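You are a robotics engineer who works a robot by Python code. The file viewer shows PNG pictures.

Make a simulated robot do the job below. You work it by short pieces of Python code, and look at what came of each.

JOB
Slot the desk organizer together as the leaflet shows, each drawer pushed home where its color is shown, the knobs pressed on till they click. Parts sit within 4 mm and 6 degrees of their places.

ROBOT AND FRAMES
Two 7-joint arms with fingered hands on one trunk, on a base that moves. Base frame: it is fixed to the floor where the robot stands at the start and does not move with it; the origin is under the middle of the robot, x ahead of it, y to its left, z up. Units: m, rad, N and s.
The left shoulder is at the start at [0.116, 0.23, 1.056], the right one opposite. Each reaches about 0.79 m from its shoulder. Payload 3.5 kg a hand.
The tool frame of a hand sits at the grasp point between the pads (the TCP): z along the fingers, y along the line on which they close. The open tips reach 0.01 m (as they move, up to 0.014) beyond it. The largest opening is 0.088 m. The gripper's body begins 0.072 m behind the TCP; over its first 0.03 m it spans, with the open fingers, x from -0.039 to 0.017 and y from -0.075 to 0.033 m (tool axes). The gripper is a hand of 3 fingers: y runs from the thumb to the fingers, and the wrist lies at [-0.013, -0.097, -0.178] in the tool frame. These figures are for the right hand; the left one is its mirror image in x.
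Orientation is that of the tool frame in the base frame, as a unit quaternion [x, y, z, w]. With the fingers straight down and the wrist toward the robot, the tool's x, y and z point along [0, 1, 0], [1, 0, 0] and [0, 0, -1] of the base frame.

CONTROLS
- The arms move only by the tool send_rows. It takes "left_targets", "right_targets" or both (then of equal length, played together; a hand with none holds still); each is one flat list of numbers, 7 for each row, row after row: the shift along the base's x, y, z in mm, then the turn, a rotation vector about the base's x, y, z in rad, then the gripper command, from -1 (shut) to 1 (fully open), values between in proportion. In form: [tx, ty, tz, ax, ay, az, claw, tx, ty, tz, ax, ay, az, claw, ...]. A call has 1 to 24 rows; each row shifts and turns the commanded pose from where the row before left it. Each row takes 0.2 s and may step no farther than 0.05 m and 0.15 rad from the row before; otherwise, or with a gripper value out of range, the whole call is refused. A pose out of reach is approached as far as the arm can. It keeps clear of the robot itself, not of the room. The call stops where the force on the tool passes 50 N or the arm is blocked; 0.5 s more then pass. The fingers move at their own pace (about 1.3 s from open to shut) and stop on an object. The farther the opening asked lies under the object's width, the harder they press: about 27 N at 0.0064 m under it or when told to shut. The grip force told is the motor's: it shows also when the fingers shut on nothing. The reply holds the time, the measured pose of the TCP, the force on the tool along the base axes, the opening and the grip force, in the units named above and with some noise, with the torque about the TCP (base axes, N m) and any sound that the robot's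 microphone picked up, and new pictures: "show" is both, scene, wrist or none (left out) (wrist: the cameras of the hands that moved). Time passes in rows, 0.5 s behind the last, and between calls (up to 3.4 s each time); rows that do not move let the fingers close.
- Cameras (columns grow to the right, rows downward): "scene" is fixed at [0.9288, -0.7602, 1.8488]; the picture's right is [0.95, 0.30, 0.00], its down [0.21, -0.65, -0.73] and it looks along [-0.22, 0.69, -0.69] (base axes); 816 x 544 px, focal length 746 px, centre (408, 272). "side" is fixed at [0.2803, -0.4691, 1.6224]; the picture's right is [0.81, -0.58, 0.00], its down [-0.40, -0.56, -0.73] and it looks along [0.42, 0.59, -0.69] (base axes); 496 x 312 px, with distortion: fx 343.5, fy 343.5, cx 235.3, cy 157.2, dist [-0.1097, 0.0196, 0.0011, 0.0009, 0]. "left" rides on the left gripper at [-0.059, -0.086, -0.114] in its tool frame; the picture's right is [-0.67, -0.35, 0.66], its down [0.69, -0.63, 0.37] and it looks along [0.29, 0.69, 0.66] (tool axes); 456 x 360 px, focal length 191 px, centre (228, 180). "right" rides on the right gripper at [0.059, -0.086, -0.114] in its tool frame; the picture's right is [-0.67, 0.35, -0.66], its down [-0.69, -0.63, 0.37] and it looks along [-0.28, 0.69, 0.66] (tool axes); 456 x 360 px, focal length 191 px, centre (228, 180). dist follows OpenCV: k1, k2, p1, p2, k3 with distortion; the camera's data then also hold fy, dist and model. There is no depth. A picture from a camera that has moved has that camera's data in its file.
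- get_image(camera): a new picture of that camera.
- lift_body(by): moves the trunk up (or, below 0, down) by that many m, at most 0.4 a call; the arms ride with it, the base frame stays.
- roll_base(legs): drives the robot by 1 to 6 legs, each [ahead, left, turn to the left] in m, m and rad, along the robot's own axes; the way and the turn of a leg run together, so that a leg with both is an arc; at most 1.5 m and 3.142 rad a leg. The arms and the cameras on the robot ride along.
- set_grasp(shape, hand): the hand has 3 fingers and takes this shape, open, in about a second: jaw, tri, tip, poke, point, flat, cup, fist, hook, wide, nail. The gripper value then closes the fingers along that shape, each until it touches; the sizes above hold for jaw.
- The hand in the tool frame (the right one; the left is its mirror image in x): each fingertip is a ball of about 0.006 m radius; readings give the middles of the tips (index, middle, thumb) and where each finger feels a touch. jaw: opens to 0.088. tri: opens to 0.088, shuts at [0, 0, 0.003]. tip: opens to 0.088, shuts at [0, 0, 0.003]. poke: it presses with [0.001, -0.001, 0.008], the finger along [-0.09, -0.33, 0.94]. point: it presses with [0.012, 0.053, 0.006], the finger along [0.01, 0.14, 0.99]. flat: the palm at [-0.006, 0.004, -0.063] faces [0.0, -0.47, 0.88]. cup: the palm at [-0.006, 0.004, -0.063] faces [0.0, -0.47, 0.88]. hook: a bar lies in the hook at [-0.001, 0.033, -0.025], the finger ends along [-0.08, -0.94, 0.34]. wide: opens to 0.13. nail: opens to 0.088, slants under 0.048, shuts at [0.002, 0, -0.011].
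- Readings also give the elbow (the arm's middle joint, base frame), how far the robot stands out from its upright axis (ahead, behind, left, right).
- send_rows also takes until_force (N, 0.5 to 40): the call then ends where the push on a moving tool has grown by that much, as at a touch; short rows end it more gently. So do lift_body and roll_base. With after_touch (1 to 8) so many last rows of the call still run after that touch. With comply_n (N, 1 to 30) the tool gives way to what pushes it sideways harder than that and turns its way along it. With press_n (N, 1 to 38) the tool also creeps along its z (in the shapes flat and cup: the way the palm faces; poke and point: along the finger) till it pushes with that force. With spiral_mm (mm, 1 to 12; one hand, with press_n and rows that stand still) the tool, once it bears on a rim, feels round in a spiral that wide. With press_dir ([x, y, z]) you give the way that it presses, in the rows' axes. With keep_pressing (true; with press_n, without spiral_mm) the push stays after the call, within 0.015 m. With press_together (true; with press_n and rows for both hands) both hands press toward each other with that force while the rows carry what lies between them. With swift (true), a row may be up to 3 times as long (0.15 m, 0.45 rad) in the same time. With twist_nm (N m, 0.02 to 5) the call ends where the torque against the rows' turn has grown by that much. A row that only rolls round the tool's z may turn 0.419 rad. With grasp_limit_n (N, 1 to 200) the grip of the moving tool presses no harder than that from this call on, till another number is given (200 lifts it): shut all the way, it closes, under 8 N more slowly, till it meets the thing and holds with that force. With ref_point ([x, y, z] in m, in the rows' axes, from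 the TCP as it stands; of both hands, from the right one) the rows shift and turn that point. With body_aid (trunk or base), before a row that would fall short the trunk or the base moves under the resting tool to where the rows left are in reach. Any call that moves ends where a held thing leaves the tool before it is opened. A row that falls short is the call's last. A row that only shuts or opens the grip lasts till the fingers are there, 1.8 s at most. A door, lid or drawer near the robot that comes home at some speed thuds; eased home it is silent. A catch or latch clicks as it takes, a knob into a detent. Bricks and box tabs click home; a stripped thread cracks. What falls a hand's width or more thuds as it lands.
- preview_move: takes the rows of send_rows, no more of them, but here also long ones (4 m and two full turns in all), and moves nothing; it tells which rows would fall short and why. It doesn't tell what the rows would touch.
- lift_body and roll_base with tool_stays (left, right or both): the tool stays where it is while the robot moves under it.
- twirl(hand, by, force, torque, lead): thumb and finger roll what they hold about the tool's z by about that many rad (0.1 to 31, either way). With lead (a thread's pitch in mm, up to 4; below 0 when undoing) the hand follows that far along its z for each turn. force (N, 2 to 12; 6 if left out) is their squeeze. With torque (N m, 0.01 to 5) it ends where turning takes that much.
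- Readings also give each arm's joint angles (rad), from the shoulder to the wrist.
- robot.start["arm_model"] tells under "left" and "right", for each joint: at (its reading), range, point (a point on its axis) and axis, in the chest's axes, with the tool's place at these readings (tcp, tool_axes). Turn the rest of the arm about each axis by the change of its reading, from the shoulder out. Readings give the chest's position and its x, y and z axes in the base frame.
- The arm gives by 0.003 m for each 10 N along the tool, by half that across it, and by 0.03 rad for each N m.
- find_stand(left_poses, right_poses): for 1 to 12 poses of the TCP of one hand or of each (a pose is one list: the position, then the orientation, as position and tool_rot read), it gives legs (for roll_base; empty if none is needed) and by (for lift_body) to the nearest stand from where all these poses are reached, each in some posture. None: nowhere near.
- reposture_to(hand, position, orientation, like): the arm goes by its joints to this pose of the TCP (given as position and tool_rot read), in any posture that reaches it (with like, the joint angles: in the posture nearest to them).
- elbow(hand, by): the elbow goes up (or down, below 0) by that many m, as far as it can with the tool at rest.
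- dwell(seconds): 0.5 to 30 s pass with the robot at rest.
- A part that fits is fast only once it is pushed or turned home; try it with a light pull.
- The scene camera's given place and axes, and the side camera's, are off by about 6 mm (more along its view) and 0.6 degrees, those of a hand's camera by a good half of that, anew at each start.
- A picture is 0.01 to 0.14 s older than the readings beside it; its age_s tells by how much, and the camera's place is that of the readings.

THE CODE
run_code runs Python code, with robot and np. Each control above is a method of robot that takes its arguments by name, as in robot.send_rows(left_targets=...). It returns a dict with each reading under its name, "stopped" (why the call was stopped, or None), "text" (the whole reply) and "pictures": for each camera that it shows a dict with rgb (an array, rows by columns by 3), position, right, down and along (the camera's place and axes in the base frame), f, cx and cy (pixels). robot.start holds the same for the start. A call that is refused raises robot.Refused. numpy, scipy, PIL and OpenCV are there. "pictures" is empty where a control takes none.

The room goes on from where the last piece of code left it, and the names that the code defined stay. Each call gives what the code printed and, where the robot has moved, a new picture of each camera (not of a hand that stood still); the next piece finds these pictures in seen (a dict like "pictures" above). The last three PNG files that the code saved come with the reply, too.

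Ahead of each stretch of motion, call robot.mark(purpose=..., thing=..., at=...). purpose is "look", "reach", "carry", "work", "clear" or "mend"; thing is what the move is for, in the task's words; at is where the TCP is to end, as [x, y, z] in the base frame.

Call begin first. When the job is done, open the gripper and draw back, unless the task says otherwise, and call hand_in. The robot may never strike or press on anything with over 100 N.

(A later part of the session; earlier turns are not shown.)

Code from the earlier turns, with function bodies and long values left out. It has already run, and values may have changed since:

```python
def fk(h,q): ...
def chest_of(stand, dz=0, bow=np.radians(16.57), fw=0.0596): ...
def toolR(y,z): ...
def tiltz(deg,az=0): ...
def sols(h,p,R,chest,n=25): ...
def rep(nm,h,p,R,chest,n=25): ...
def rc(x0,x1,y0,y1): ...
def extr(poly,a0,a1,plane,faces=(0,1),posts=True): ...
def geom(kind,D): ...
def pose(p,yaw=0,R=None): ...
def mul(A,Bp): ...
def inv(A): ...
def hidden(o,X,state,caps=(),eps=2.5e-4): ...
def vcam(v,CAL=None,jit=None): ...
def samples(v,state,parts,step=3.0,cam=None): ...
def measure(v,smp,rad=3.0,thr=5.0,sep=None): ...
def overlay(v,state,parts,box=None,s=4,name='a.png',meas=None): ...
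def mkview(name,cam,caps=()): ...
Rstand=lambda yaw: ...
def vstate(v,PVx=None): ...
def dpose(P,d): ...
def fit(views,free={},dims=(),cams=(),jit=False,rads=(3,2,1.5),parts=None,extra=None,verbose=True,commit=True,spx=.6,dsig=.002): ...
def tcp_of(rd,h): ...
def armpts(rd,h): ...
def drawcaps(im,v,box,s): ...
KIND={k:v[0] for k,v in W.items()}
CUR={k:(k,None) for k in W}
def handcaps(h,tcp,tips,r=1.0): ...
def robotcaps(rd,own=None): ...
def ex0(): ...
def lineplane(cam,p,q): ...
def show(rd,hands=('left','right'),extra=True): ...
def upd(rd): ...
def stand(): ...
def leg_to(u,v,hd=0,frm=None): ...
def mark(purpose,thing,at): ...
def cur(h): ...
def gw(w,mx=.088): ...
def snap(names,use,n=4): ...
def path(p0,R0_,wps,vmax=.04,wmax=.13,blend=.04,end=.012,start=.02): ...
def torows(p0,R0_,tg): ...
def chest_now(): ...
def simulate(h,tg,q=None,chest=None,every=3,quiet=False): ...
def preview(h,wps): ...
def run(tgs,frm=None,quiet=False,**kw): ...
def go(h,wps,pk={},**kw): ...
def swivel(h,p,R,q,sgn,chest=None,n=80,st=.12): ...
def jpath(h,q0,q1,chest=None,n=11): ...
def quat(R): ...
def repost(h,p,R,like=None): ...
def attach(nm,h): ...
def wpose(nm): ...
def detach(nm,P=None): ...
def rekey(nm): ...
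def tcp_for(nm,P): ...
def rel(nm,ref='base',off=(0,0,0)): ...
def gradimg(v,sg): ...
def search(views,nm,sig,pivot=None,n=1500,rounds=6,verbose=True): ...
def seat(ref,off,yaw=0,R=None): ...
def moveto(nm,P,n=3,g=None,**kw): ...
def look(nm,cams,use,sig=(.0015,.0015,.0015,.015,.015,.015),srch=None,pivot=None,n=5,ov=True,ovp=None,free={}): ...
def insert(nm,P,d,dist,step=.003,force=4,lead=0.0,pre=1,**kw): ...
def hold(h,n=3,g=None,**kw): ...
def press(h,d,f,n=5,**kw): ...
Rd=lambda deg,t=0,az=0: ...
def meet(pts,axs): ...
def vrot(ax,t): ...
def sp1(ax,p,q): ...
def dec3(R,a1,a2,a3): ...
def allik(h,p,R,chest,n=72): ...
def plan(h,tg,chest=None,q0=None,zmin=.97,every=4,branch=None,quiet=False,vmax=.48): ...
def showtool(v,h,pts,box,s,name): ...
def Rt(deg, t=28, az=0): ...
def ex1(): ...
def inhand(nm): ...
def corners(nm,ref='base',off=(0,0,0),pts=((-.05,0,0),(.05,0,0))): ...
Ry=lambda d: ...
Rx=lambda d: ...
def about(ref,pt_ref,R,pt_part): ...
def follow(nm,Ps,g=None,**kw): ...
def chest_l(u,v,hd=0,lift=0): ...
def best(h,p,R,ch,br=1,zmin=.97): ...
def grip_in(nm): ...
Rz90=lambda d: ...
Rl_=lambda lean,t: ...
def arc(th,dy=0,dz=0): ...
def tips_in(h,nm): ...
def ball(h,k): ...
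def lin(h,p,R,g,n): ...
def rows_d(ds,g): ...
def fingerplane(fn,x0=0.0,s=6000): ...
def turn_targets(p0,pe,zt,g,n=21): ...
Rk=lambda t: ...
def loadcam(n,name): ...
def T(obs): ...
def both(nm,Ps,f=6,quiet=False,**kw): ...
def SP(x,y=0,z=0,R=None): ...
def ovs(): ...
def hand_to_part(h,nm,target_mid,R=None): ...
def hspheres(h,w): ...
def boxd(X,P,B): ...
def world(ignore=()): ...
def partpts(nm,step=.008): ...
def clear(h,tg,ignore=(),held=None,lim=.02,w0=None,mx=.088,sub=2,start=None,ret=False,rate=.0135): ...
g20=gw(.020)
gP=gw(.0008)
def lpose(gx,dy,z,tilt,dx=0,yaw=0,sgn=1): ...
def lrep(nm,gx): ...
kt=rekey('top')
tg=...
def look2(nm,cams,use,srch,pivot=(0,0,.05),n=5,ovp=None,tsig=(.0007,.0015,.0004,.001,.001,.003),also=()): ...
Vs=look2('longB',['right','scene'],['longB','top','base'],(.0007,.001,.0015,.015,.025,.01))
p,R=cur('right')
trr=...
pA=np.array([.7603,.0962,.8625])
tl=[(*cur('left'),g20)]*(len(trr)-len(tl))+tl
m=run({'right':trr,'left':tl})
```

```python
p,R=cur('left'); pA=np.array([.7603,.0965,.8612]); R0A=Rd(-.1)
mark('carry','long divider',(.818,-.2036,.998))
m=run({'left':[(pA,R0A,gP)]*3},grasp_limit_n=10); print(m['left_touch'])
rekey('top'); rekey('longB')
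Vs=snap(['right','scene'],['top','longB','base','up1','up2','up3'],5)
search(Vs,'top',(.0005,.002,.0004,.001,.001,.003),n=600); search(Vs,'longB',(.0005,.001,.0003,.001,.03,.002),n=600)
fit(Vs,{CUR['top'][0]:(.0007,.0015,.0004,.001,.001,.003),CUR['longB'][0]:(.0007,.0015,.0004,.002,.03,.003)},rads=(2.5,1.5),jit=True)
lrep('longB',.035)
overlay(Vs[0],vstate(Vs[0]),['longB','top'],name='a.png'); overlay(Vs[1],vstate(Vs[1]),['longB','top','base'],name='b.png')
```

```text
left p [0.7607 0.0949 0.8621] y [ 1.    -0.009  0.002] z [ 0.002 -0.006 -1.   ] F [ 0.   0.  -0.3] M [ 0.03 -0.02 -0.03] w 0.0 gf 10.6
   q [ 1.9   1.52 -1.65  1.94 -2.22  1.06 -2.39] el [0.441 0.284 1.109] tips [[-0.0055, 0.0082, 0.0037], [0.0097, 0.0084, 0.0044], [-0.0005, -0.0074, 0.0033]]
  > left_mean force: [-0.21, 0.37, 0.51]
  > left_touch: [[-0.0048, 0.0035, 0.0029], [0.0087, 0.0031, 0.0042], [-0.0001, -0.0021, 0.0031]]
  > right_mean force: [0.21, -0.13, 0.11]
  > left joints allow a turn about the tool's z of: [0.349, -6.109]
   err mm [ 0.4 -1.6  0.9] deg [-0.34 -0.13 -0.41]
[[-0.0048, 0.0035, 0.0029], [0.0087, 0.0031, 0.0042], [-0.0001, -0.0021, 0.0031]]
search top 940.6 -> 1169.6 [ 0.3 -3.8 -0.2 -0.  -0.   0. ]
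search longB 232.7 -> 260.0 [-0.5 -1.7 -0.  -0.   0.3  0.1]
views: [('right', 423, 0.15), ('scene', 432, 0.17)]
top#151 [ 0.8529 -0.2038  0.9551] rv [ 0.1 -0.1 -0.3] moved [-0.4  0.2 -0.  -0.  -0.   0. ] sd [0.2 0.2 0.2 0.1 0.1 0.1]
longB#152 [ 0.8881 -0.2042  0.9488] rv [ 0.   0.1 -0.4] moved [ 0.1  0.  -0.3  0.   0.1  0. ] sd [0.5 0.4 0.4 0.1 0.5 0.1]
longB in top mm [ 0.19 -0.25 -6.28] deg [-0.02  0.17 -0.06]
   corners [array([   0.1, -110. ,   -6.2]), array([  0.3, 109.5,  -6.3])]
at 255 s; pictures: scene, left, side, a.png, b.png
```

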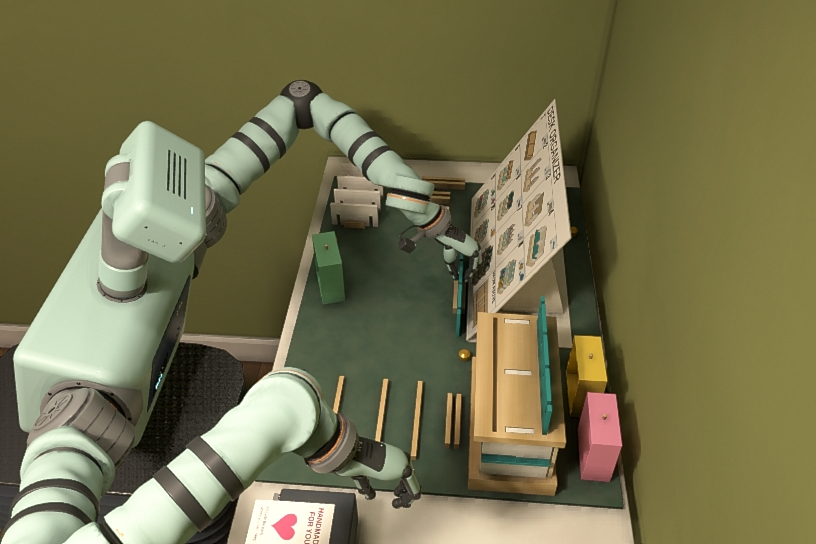

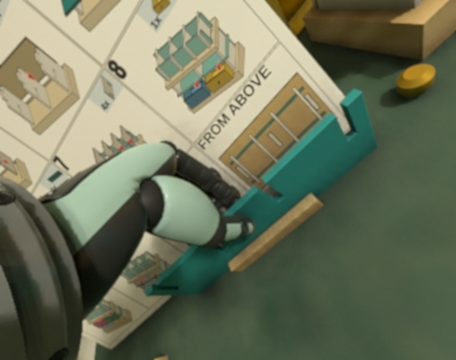

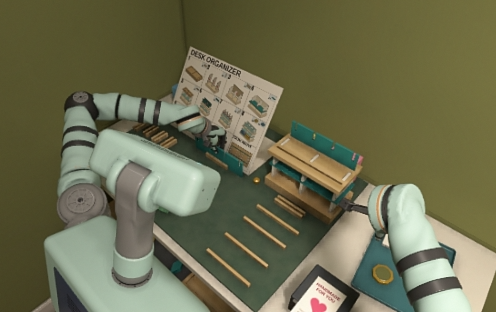

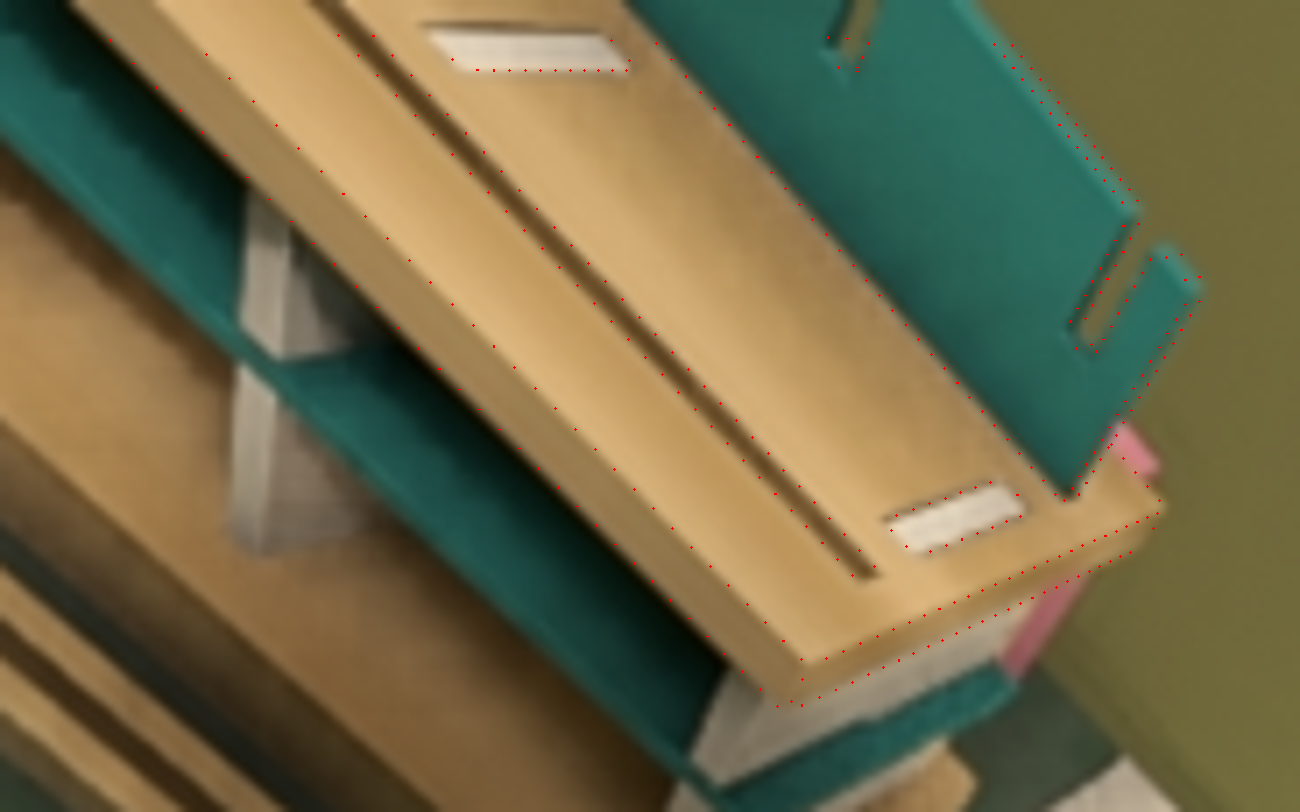

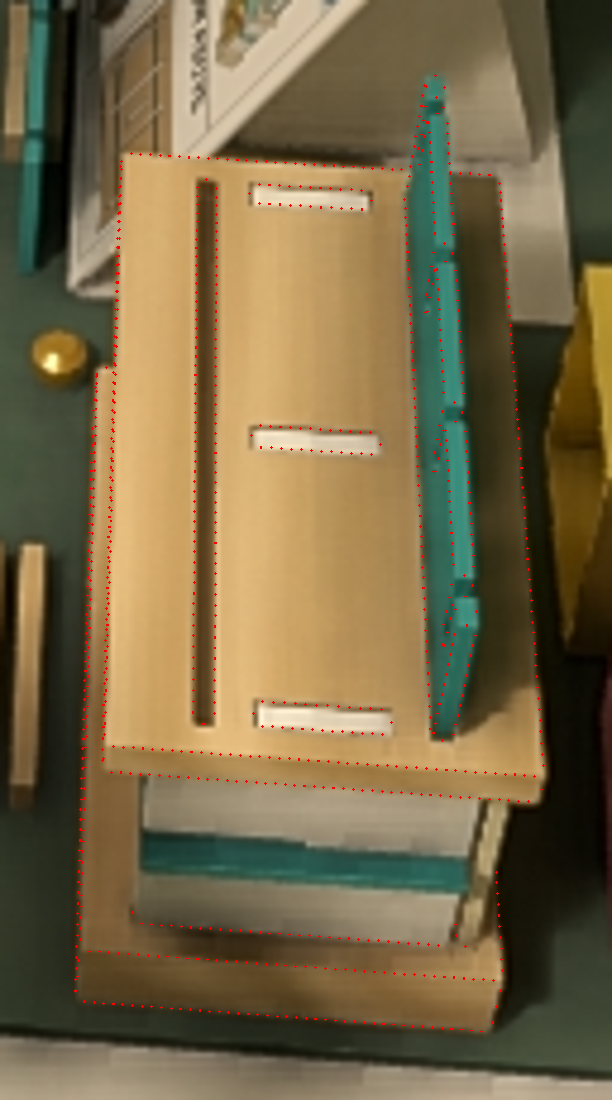

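```python
attach('longA','left'); grip_in('longA')
p,R=cur('left')
ph,Rh=tcp_for('longA',lpose(-.035,-.001,.008,2,sgn=-1))
tg=[(p+[0,0,.005],R,gP),(p+[0,0,.014],R,gP)]
tg+=path(tg[-1][0],R,[(p+[0,-.005,.06],R,gP),((.765,.04,1.035),R,gP),((.80,-.15,1.035),Rh,gP),(ph+[0,0,.006],Rh,gP),(ph,Rh,gP)],vmax=.035,blend=.025,start=.016,end=.008)
print(len(tg),ph); simulate('left',tg,every=4); clear('left',tg,held='longA')
m=run({'left':tg}); print(m['left_touch'])
Vs=look2('longA',['left','scene','right'],['longA','top','base','longB'],(.0015,.0015,.0015,.04,.03,.04))
lrep('longA',-.035)
```

```text
TCP in part mm [ 1.4 -2.3 51.4] part axes z [-0.003 -0.     1.   ]
17 [ 0.8191 -0.2069  1.0181]
0 ok [0.761 0.095 0.867] q [ 1.9   1.51 -1.64  1.93 -2.21  1.06 -2.4 ] el [0.44 0.28 1.11] wr [0.66 0.11 1.04]
4 ok [0.762 0.077 0.95 ] q [ 2.08  1.5  -1.6   1.89 -2.09  1.26 -2.57] el [0.44 0.28 1.14] wr [0.66 0.09 1.13]
8 ok [0.772 0.002 1.035] q [ 2.28  1.28 -1.56  1.73 -2.06  1.5  -2.62] el [0.48 0.22 1.17] wr [0.67 0.02 1.21]
12 ok [ 0.796 -0.128  1.035] q [ 2.32  0.88 -1.57  1.48 -2.1   1.57 -2.5 ] el [0.54 0.12 1.19] wr [ 0.7  -0.12  1.21]
16 ok [ 0.819 -0.207  1.018] q [ 2.31  0.6  -1.57  1.19 -2.11  1.55 -2.5 ] el [0.56 0.04 1.17] wr [ 0.72 -0.2   1.2 ]
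left clear: holdA* -5.7(held@0), table* 2.5(held@0), top* 8.0(held@16), leaf* 14.1(held@0), lfoot* 14.4(held@0), up1* 15.1(held@16), up2* 17.2(held@16), up3* 19.8(held@16)
left p [ 0.8172 -0.2058  1.0177] y [ 1.    -0.009  0.002] z [ 0.002  0.03  -1.   ] F [-0.4  0.5 -0.5] M [-0.01  0.02  0.01] w 0.0 gf 9.8
   q [ 2.33  0.62 -1.57  1.22 -2.11  1.56 -2.49] el [0.551 0.041 1.177] tips [[-0.0033, 0.008, 0.0025], [0.0108, 0.0086, 0.0027], [0.0004, -0.0062, 0.0022]]
  > left_touch: [[-0.0053, 0.0058, 0.0027], [0.0093, 0.0039, 0.0031], [-0.0007, -0.0022, 0.0038]]
  > left joints allow a turn about the tool's z of: [0.524, -0.873]
   err mm [-1.9  1.1 -0.4] deg [-0.03 -0.05  0.19]
[[-0.0053, 0.0058, 0.0027], [0.0093, 0.0039, 0.0031], [-0.0007, -0.0022, 0.0038]]
search top 944.6 -> 991.0 [-1.  -0.6  1.1 -0.1  0.   0. ]
search longA 362.3 -> 659.9 [-1.4  0.7 -1.7  1.1  0.8 -3.3]
views: [('left', 702, 0.21), ('scene', 416, 0.18), ('right', 395, 0.13)]
longA#154 [ 0.0025 -0.0002  0.0495] rv [-130.2 -122.2    0. ] moved [ 0.6  1.4 -0.2 -0.  -0.1  0.1] sd [0.1 0.2 0.2 0.2 0.1 0.1]
top#155 [ 0.8527 -0.2044  0.956 ] rv [ 0.  -0.1 -0.4] moved [ 0.7 -0.  -0.2  0.  -0.  -0.1] sd [0.1 0.1 0.2 0.1 0.1 0.1]
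longA in top mm [-0.63  2.32 12.34] deg [2.71 0.98 3.48]
   corners [array([   6. , -107.1,    7.1]), array([ -7.2, 111.7,  17.6])]
at 260 s; pictures: scene, left, side, a.png, b.png, c.png
```

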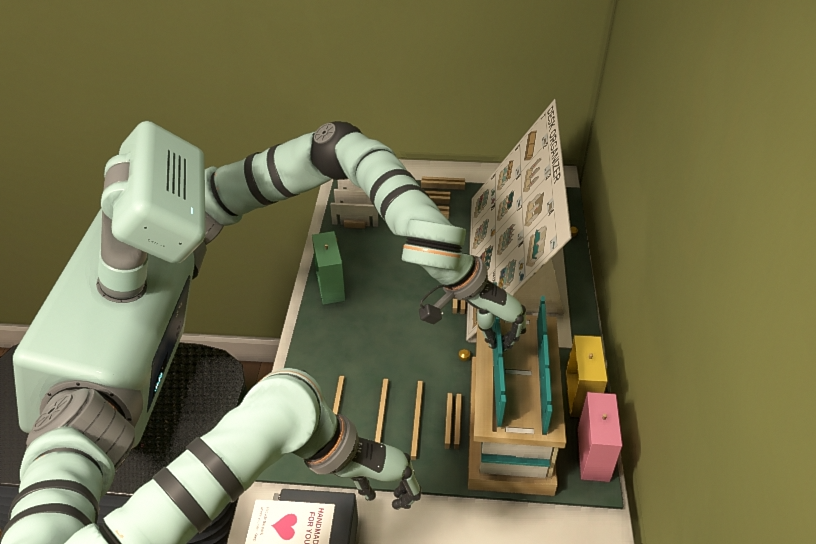

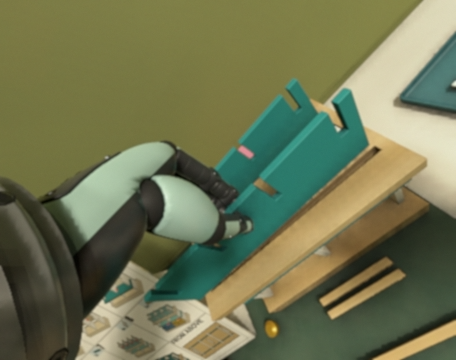

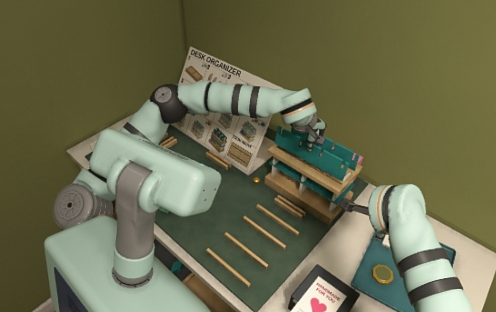

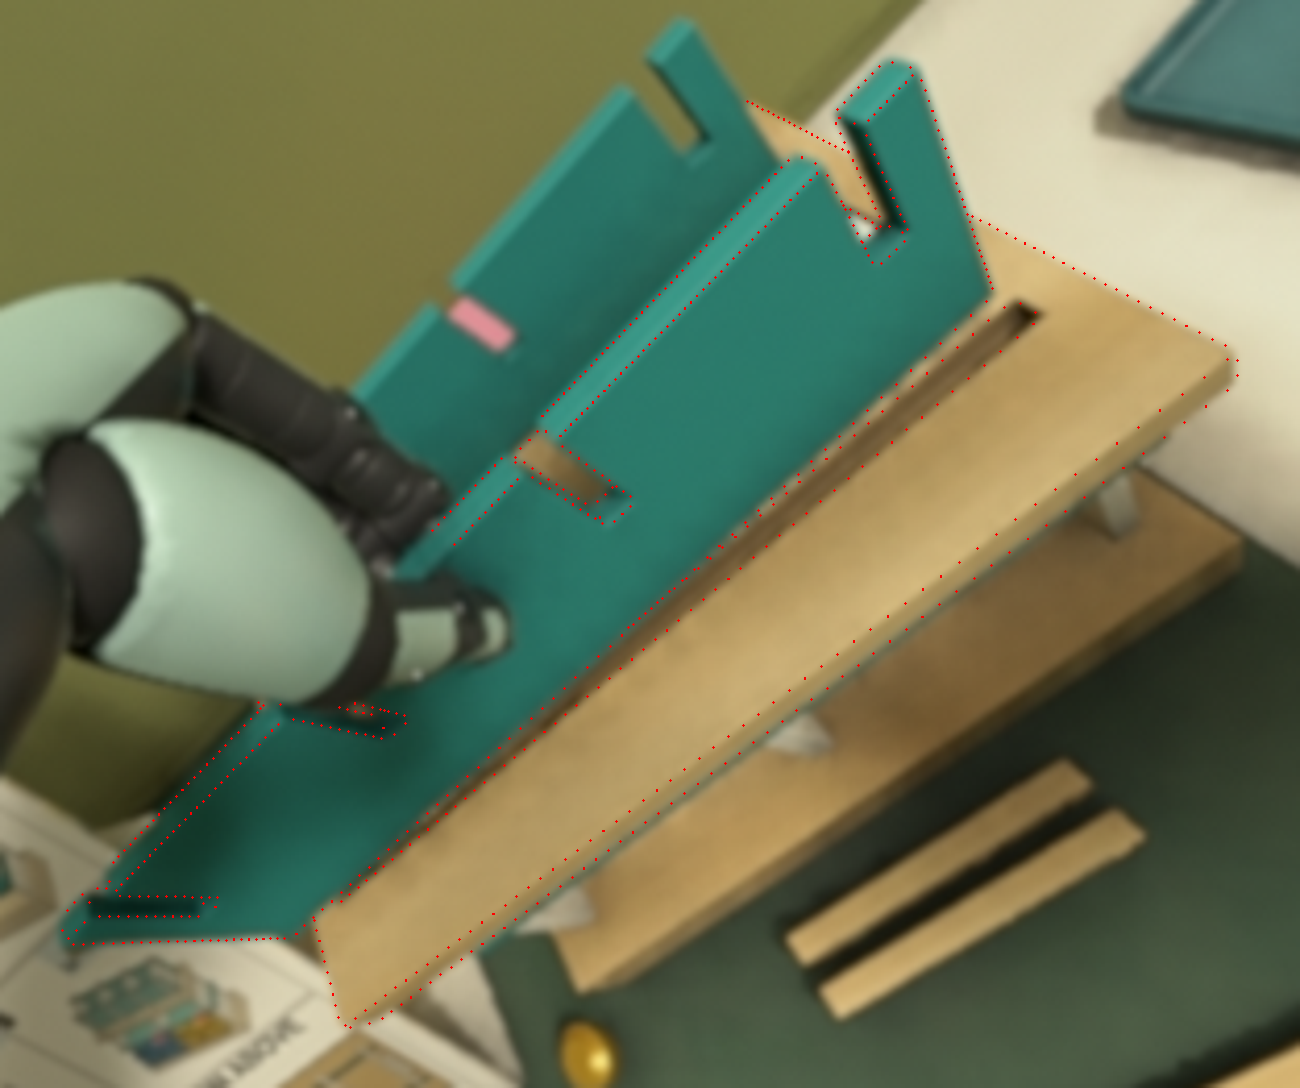

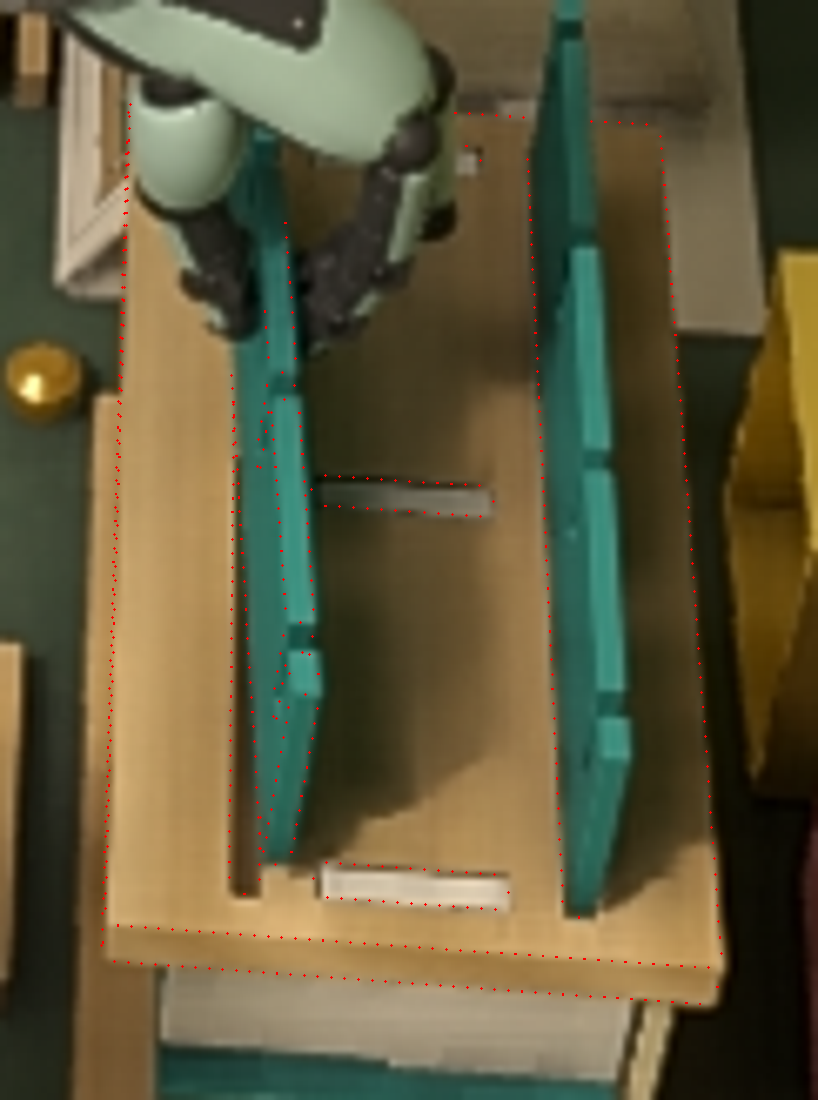

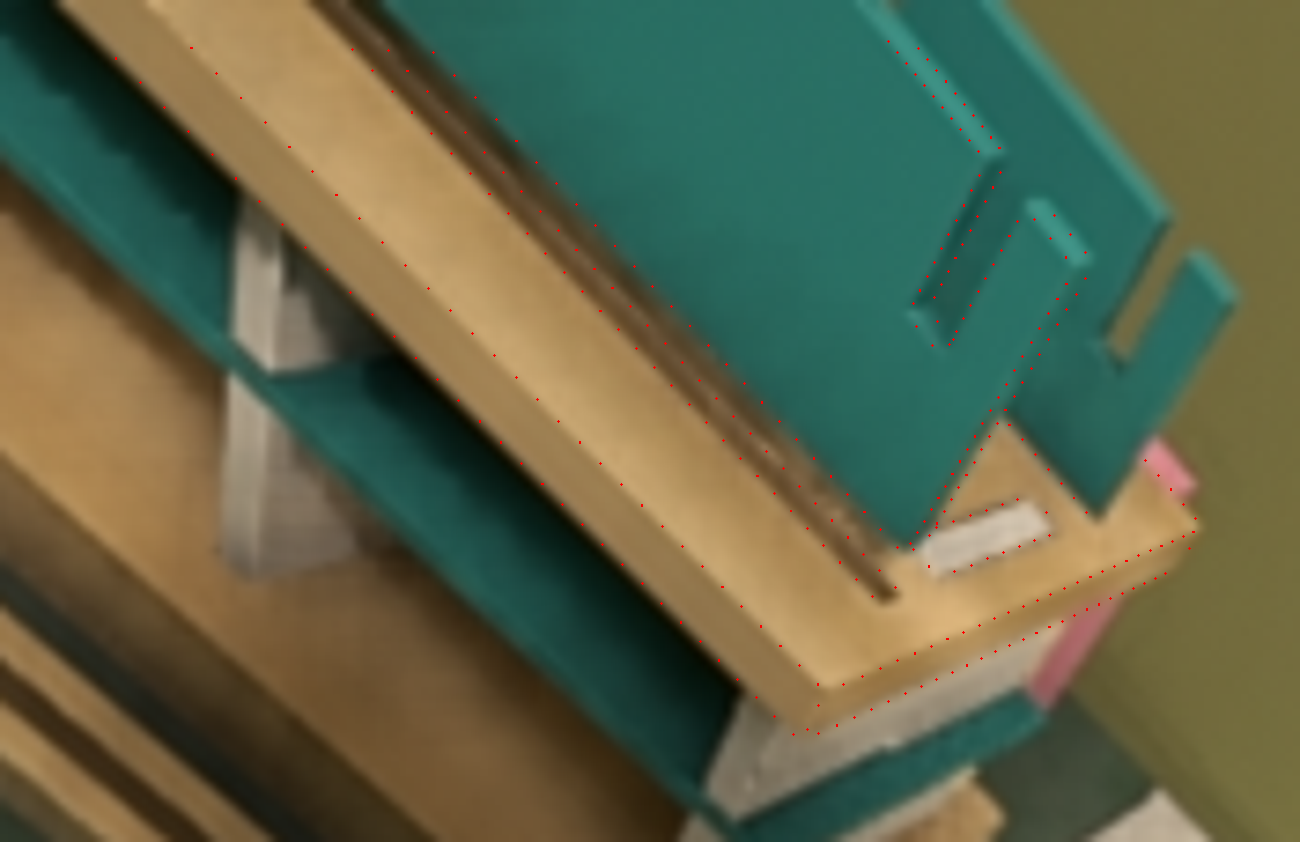

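```python
m=moveto('longA',lpose(-.035,-.0015,.0025,2,sgn=-1),n=3)
Vs=look2('longA',['left','scene','right'],['longA','top','base','longB'],(.0008,.0008,.0008,.015,.015,.015))
lrep('longA',-.035)
```

```text
left p [ 0.817  -0.2063  1.0135] y [ 0.997 -0.072  0.015] z [ 0.017  0.018 -1.   ] F [-0.9 -0.  -0.6] M [-0.01 -0.04 -0.03] w 0.0 gf 9.0
   q [ 2.3   0.65 -1.55  1.27 -2.11  1.5  -2.49] el [0.554 0.053 1.172] tips [[-0.0053, 0.0081, 0.0035], [0.0108, 0.0086, 0.0027], [0.0004, -0.0062, 0.0022]]
  > left_touch: [[-0.0053, 0.0048, 0.0028], [0.0104, 0.0037, 0.0035], [-0.0003, -0.0014, 0.0031]]
  > left joints allow a turn about the tool's z of: [0.349, -0.873]
   err mm [ 0.2 -0.2  1.8] deg [ 0.06  0.14 -0.09]
search top 1163.3 -> 1166.7 [ 0.1  0.2 -0.2 -0.   0.   0.1]
search longA 593.9 -> 726.9 [ 1.2 -0.1  3.  -0.   0.5  0.4]
views: [('left', 718, 0.18), ('scene', 388, 0.18), ('right', 354, 0.13)]
longA#156 [0.0031 0.0001 0.0525] rv [-129.3 -123.1   -0.1] moved [-1.   0.3 -0.1  0.1 -0.5  0.3] sd [0.2 0.2 0.2 0.2 0.1 0.1]
top#157 [ 0.8529 -0.204   0.9554] rv [ 0.  -0.1 -0.3] moved [ 0.2  0.2 -0.3 -0.  -0.  -0.1] sd [0.1 0.2 0.2 0.1 0.1 0.1]
longA in top mm [0.23 1.55 5.73] deg [ 2.06  0.18 -0.93]
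   corners [array([  -1.6, -108.1,    1.8]), array([  2. , 111.2,   9.7])]
at 261 s; pictures: scene, left, side, a.png, b.png, c.png
```

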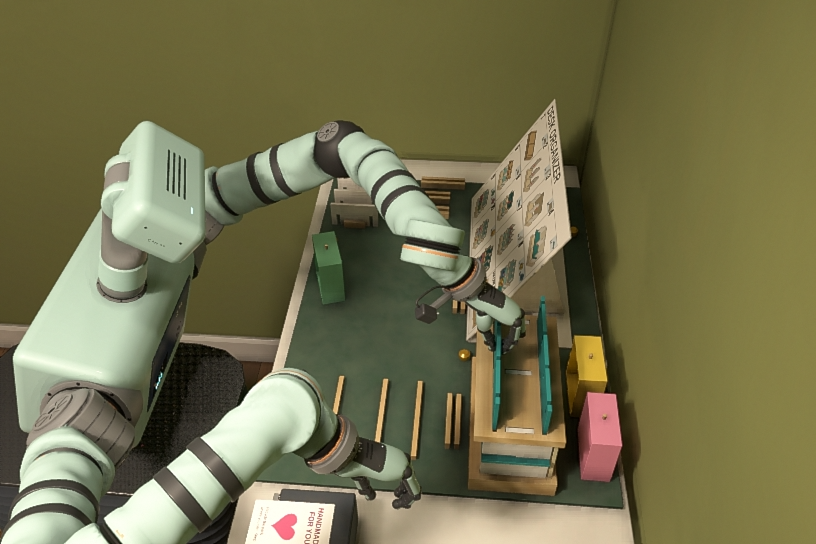

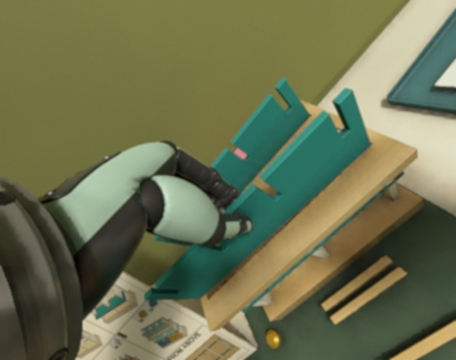

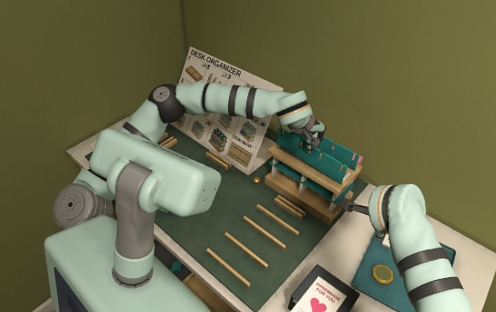

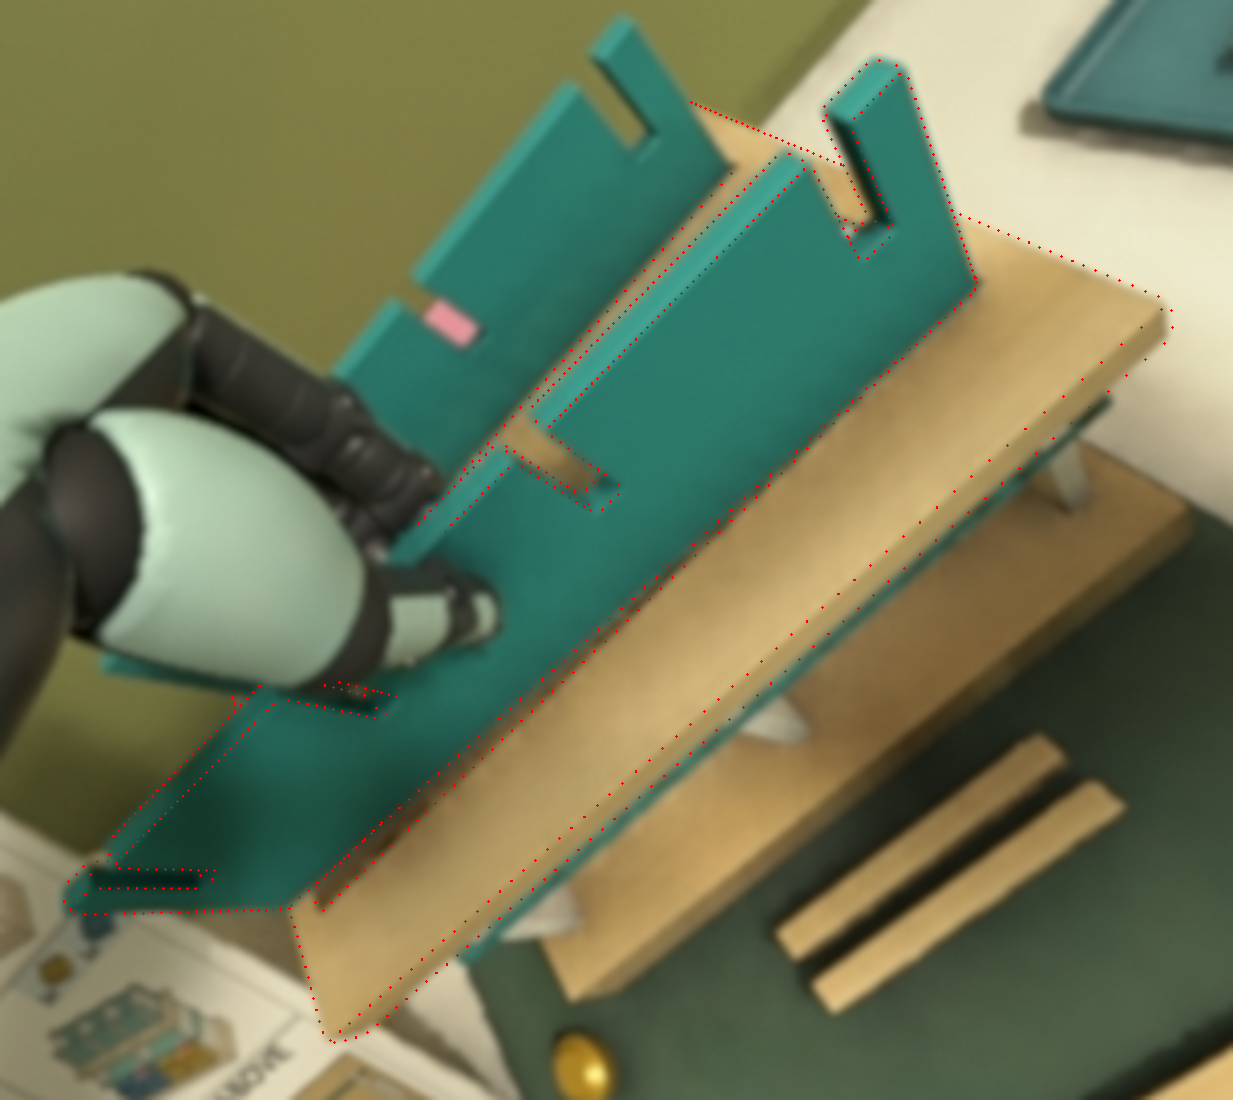

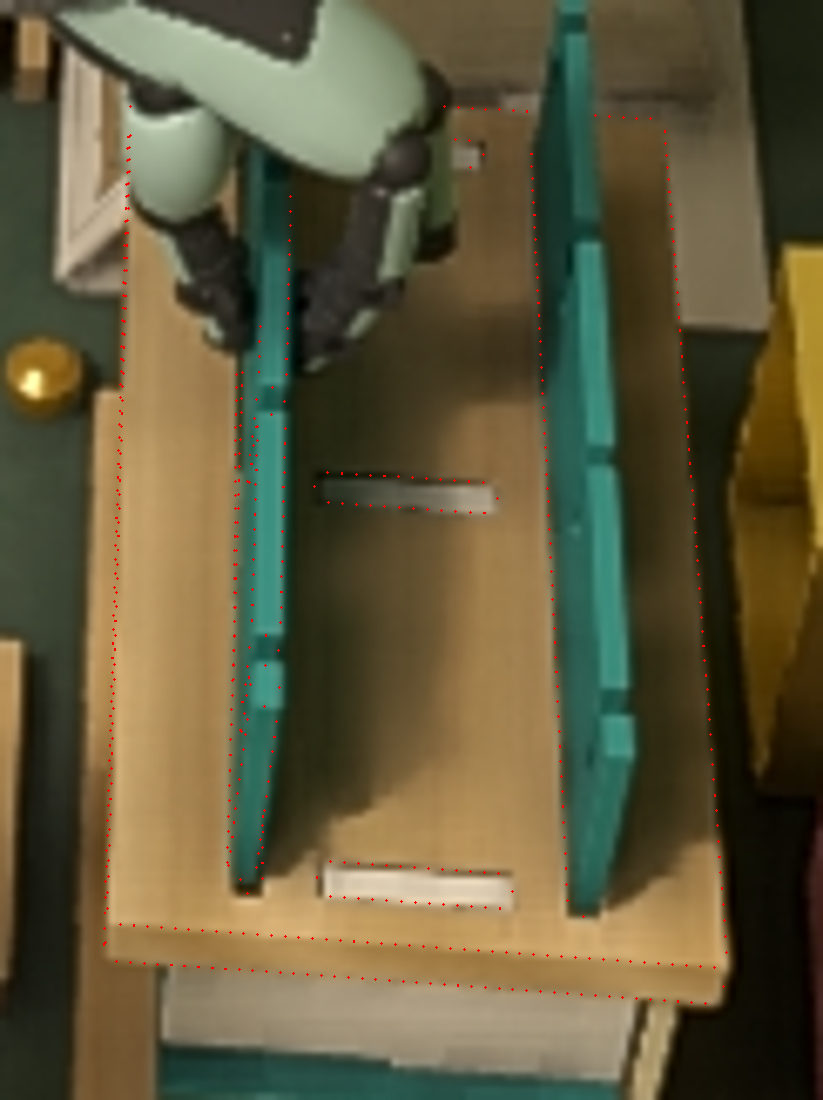

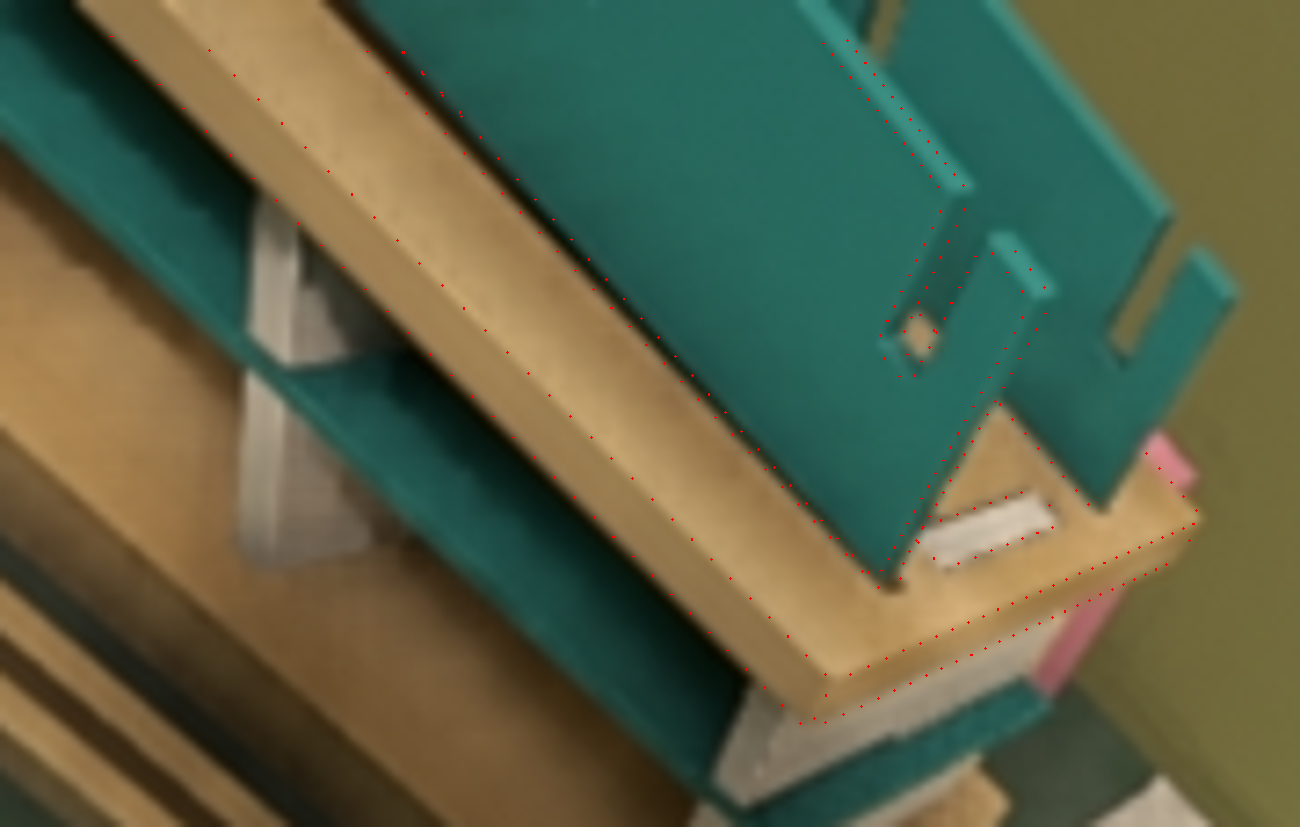

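```python
m=follow('longA',[lpose(-.035,-.0015,z,2,sgn=-1,yaw=-.1) for z in (.002,.001,-.0005,-.002,-.0038)])
Vs=look2('longA',['left','scene','right'],['longA','top','base','longB'],(.0008,.0008,.0012,.015,.02,.015))
lrep('longA',-.035)
```

```text
left p [ 0.818  -0.2063  1.0075] y [ 0.998 -0.053  0.015] z [ 0.016  0.022 -1.   ] F [-0.2 -0.5  0.5] M [-0.   -0.01 -0.01] w 0.0002 gf 9.9
   q [ 2.3   0.64 -1.56  1.26 -2.12  1.51 -2.48] el [0.557 0.047 1.17 ] tips [[-0.0046, 0.0064, 0.0035], [0.0108, 0.0086, 0.0027], [0.0004, -0.0062, 0.0022]]
  > left_touch: [[-0.0043, 0.0039, 0.003], [0.0099, 0.0044, 0.0029], [-0.0008, -0.0017, 0.0028]]
  > left joints allow a turn about the tool's z of: [0.524, -0.873]
   err mm [ 1.2  0.1 -0.3] deg [0.3  0.24 0.23]
search top 1151.0 -> 1156.7 [-0.1 -0.2  0.4  0.  -0.   0. ]
search longA 380.8 -> 594.8 [-0.2 -0.7 -2.7 -0.2 -2.1  1.8]
views: [('left', 716, 0.14), ('scene', 390, 0.18), ('right', 336, 0.14)]
longA#158 [ 0.0008 -0.0007  0.0502] rv [-128.2 -126.2   -2.8] moved [-0.3 -0.2  0.4  0.4 -0.1  0.2] sd [0.1 0.2 0.2 0.2 0.1 0.1]
top#159 [ 0.8528 -0.2043  0.9557] rv [ 0.  -0.1 -0.3] moved [-0.1 -0.1 -0.1  0.  -0.  -0. ] sd [0.1 0.1 0.2 0.1 0.1 0.1]
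longA in top mm [ 0.32 -0.25  1.61] deg [ 0.13  0.6  -1.83]
   corners [array([  -3.2, -109.9,    1.4]), array([  3.8, 109.4,   1.8])]
at 262 s; pictures: scene, left, side, a.png, b.png, c.png
```

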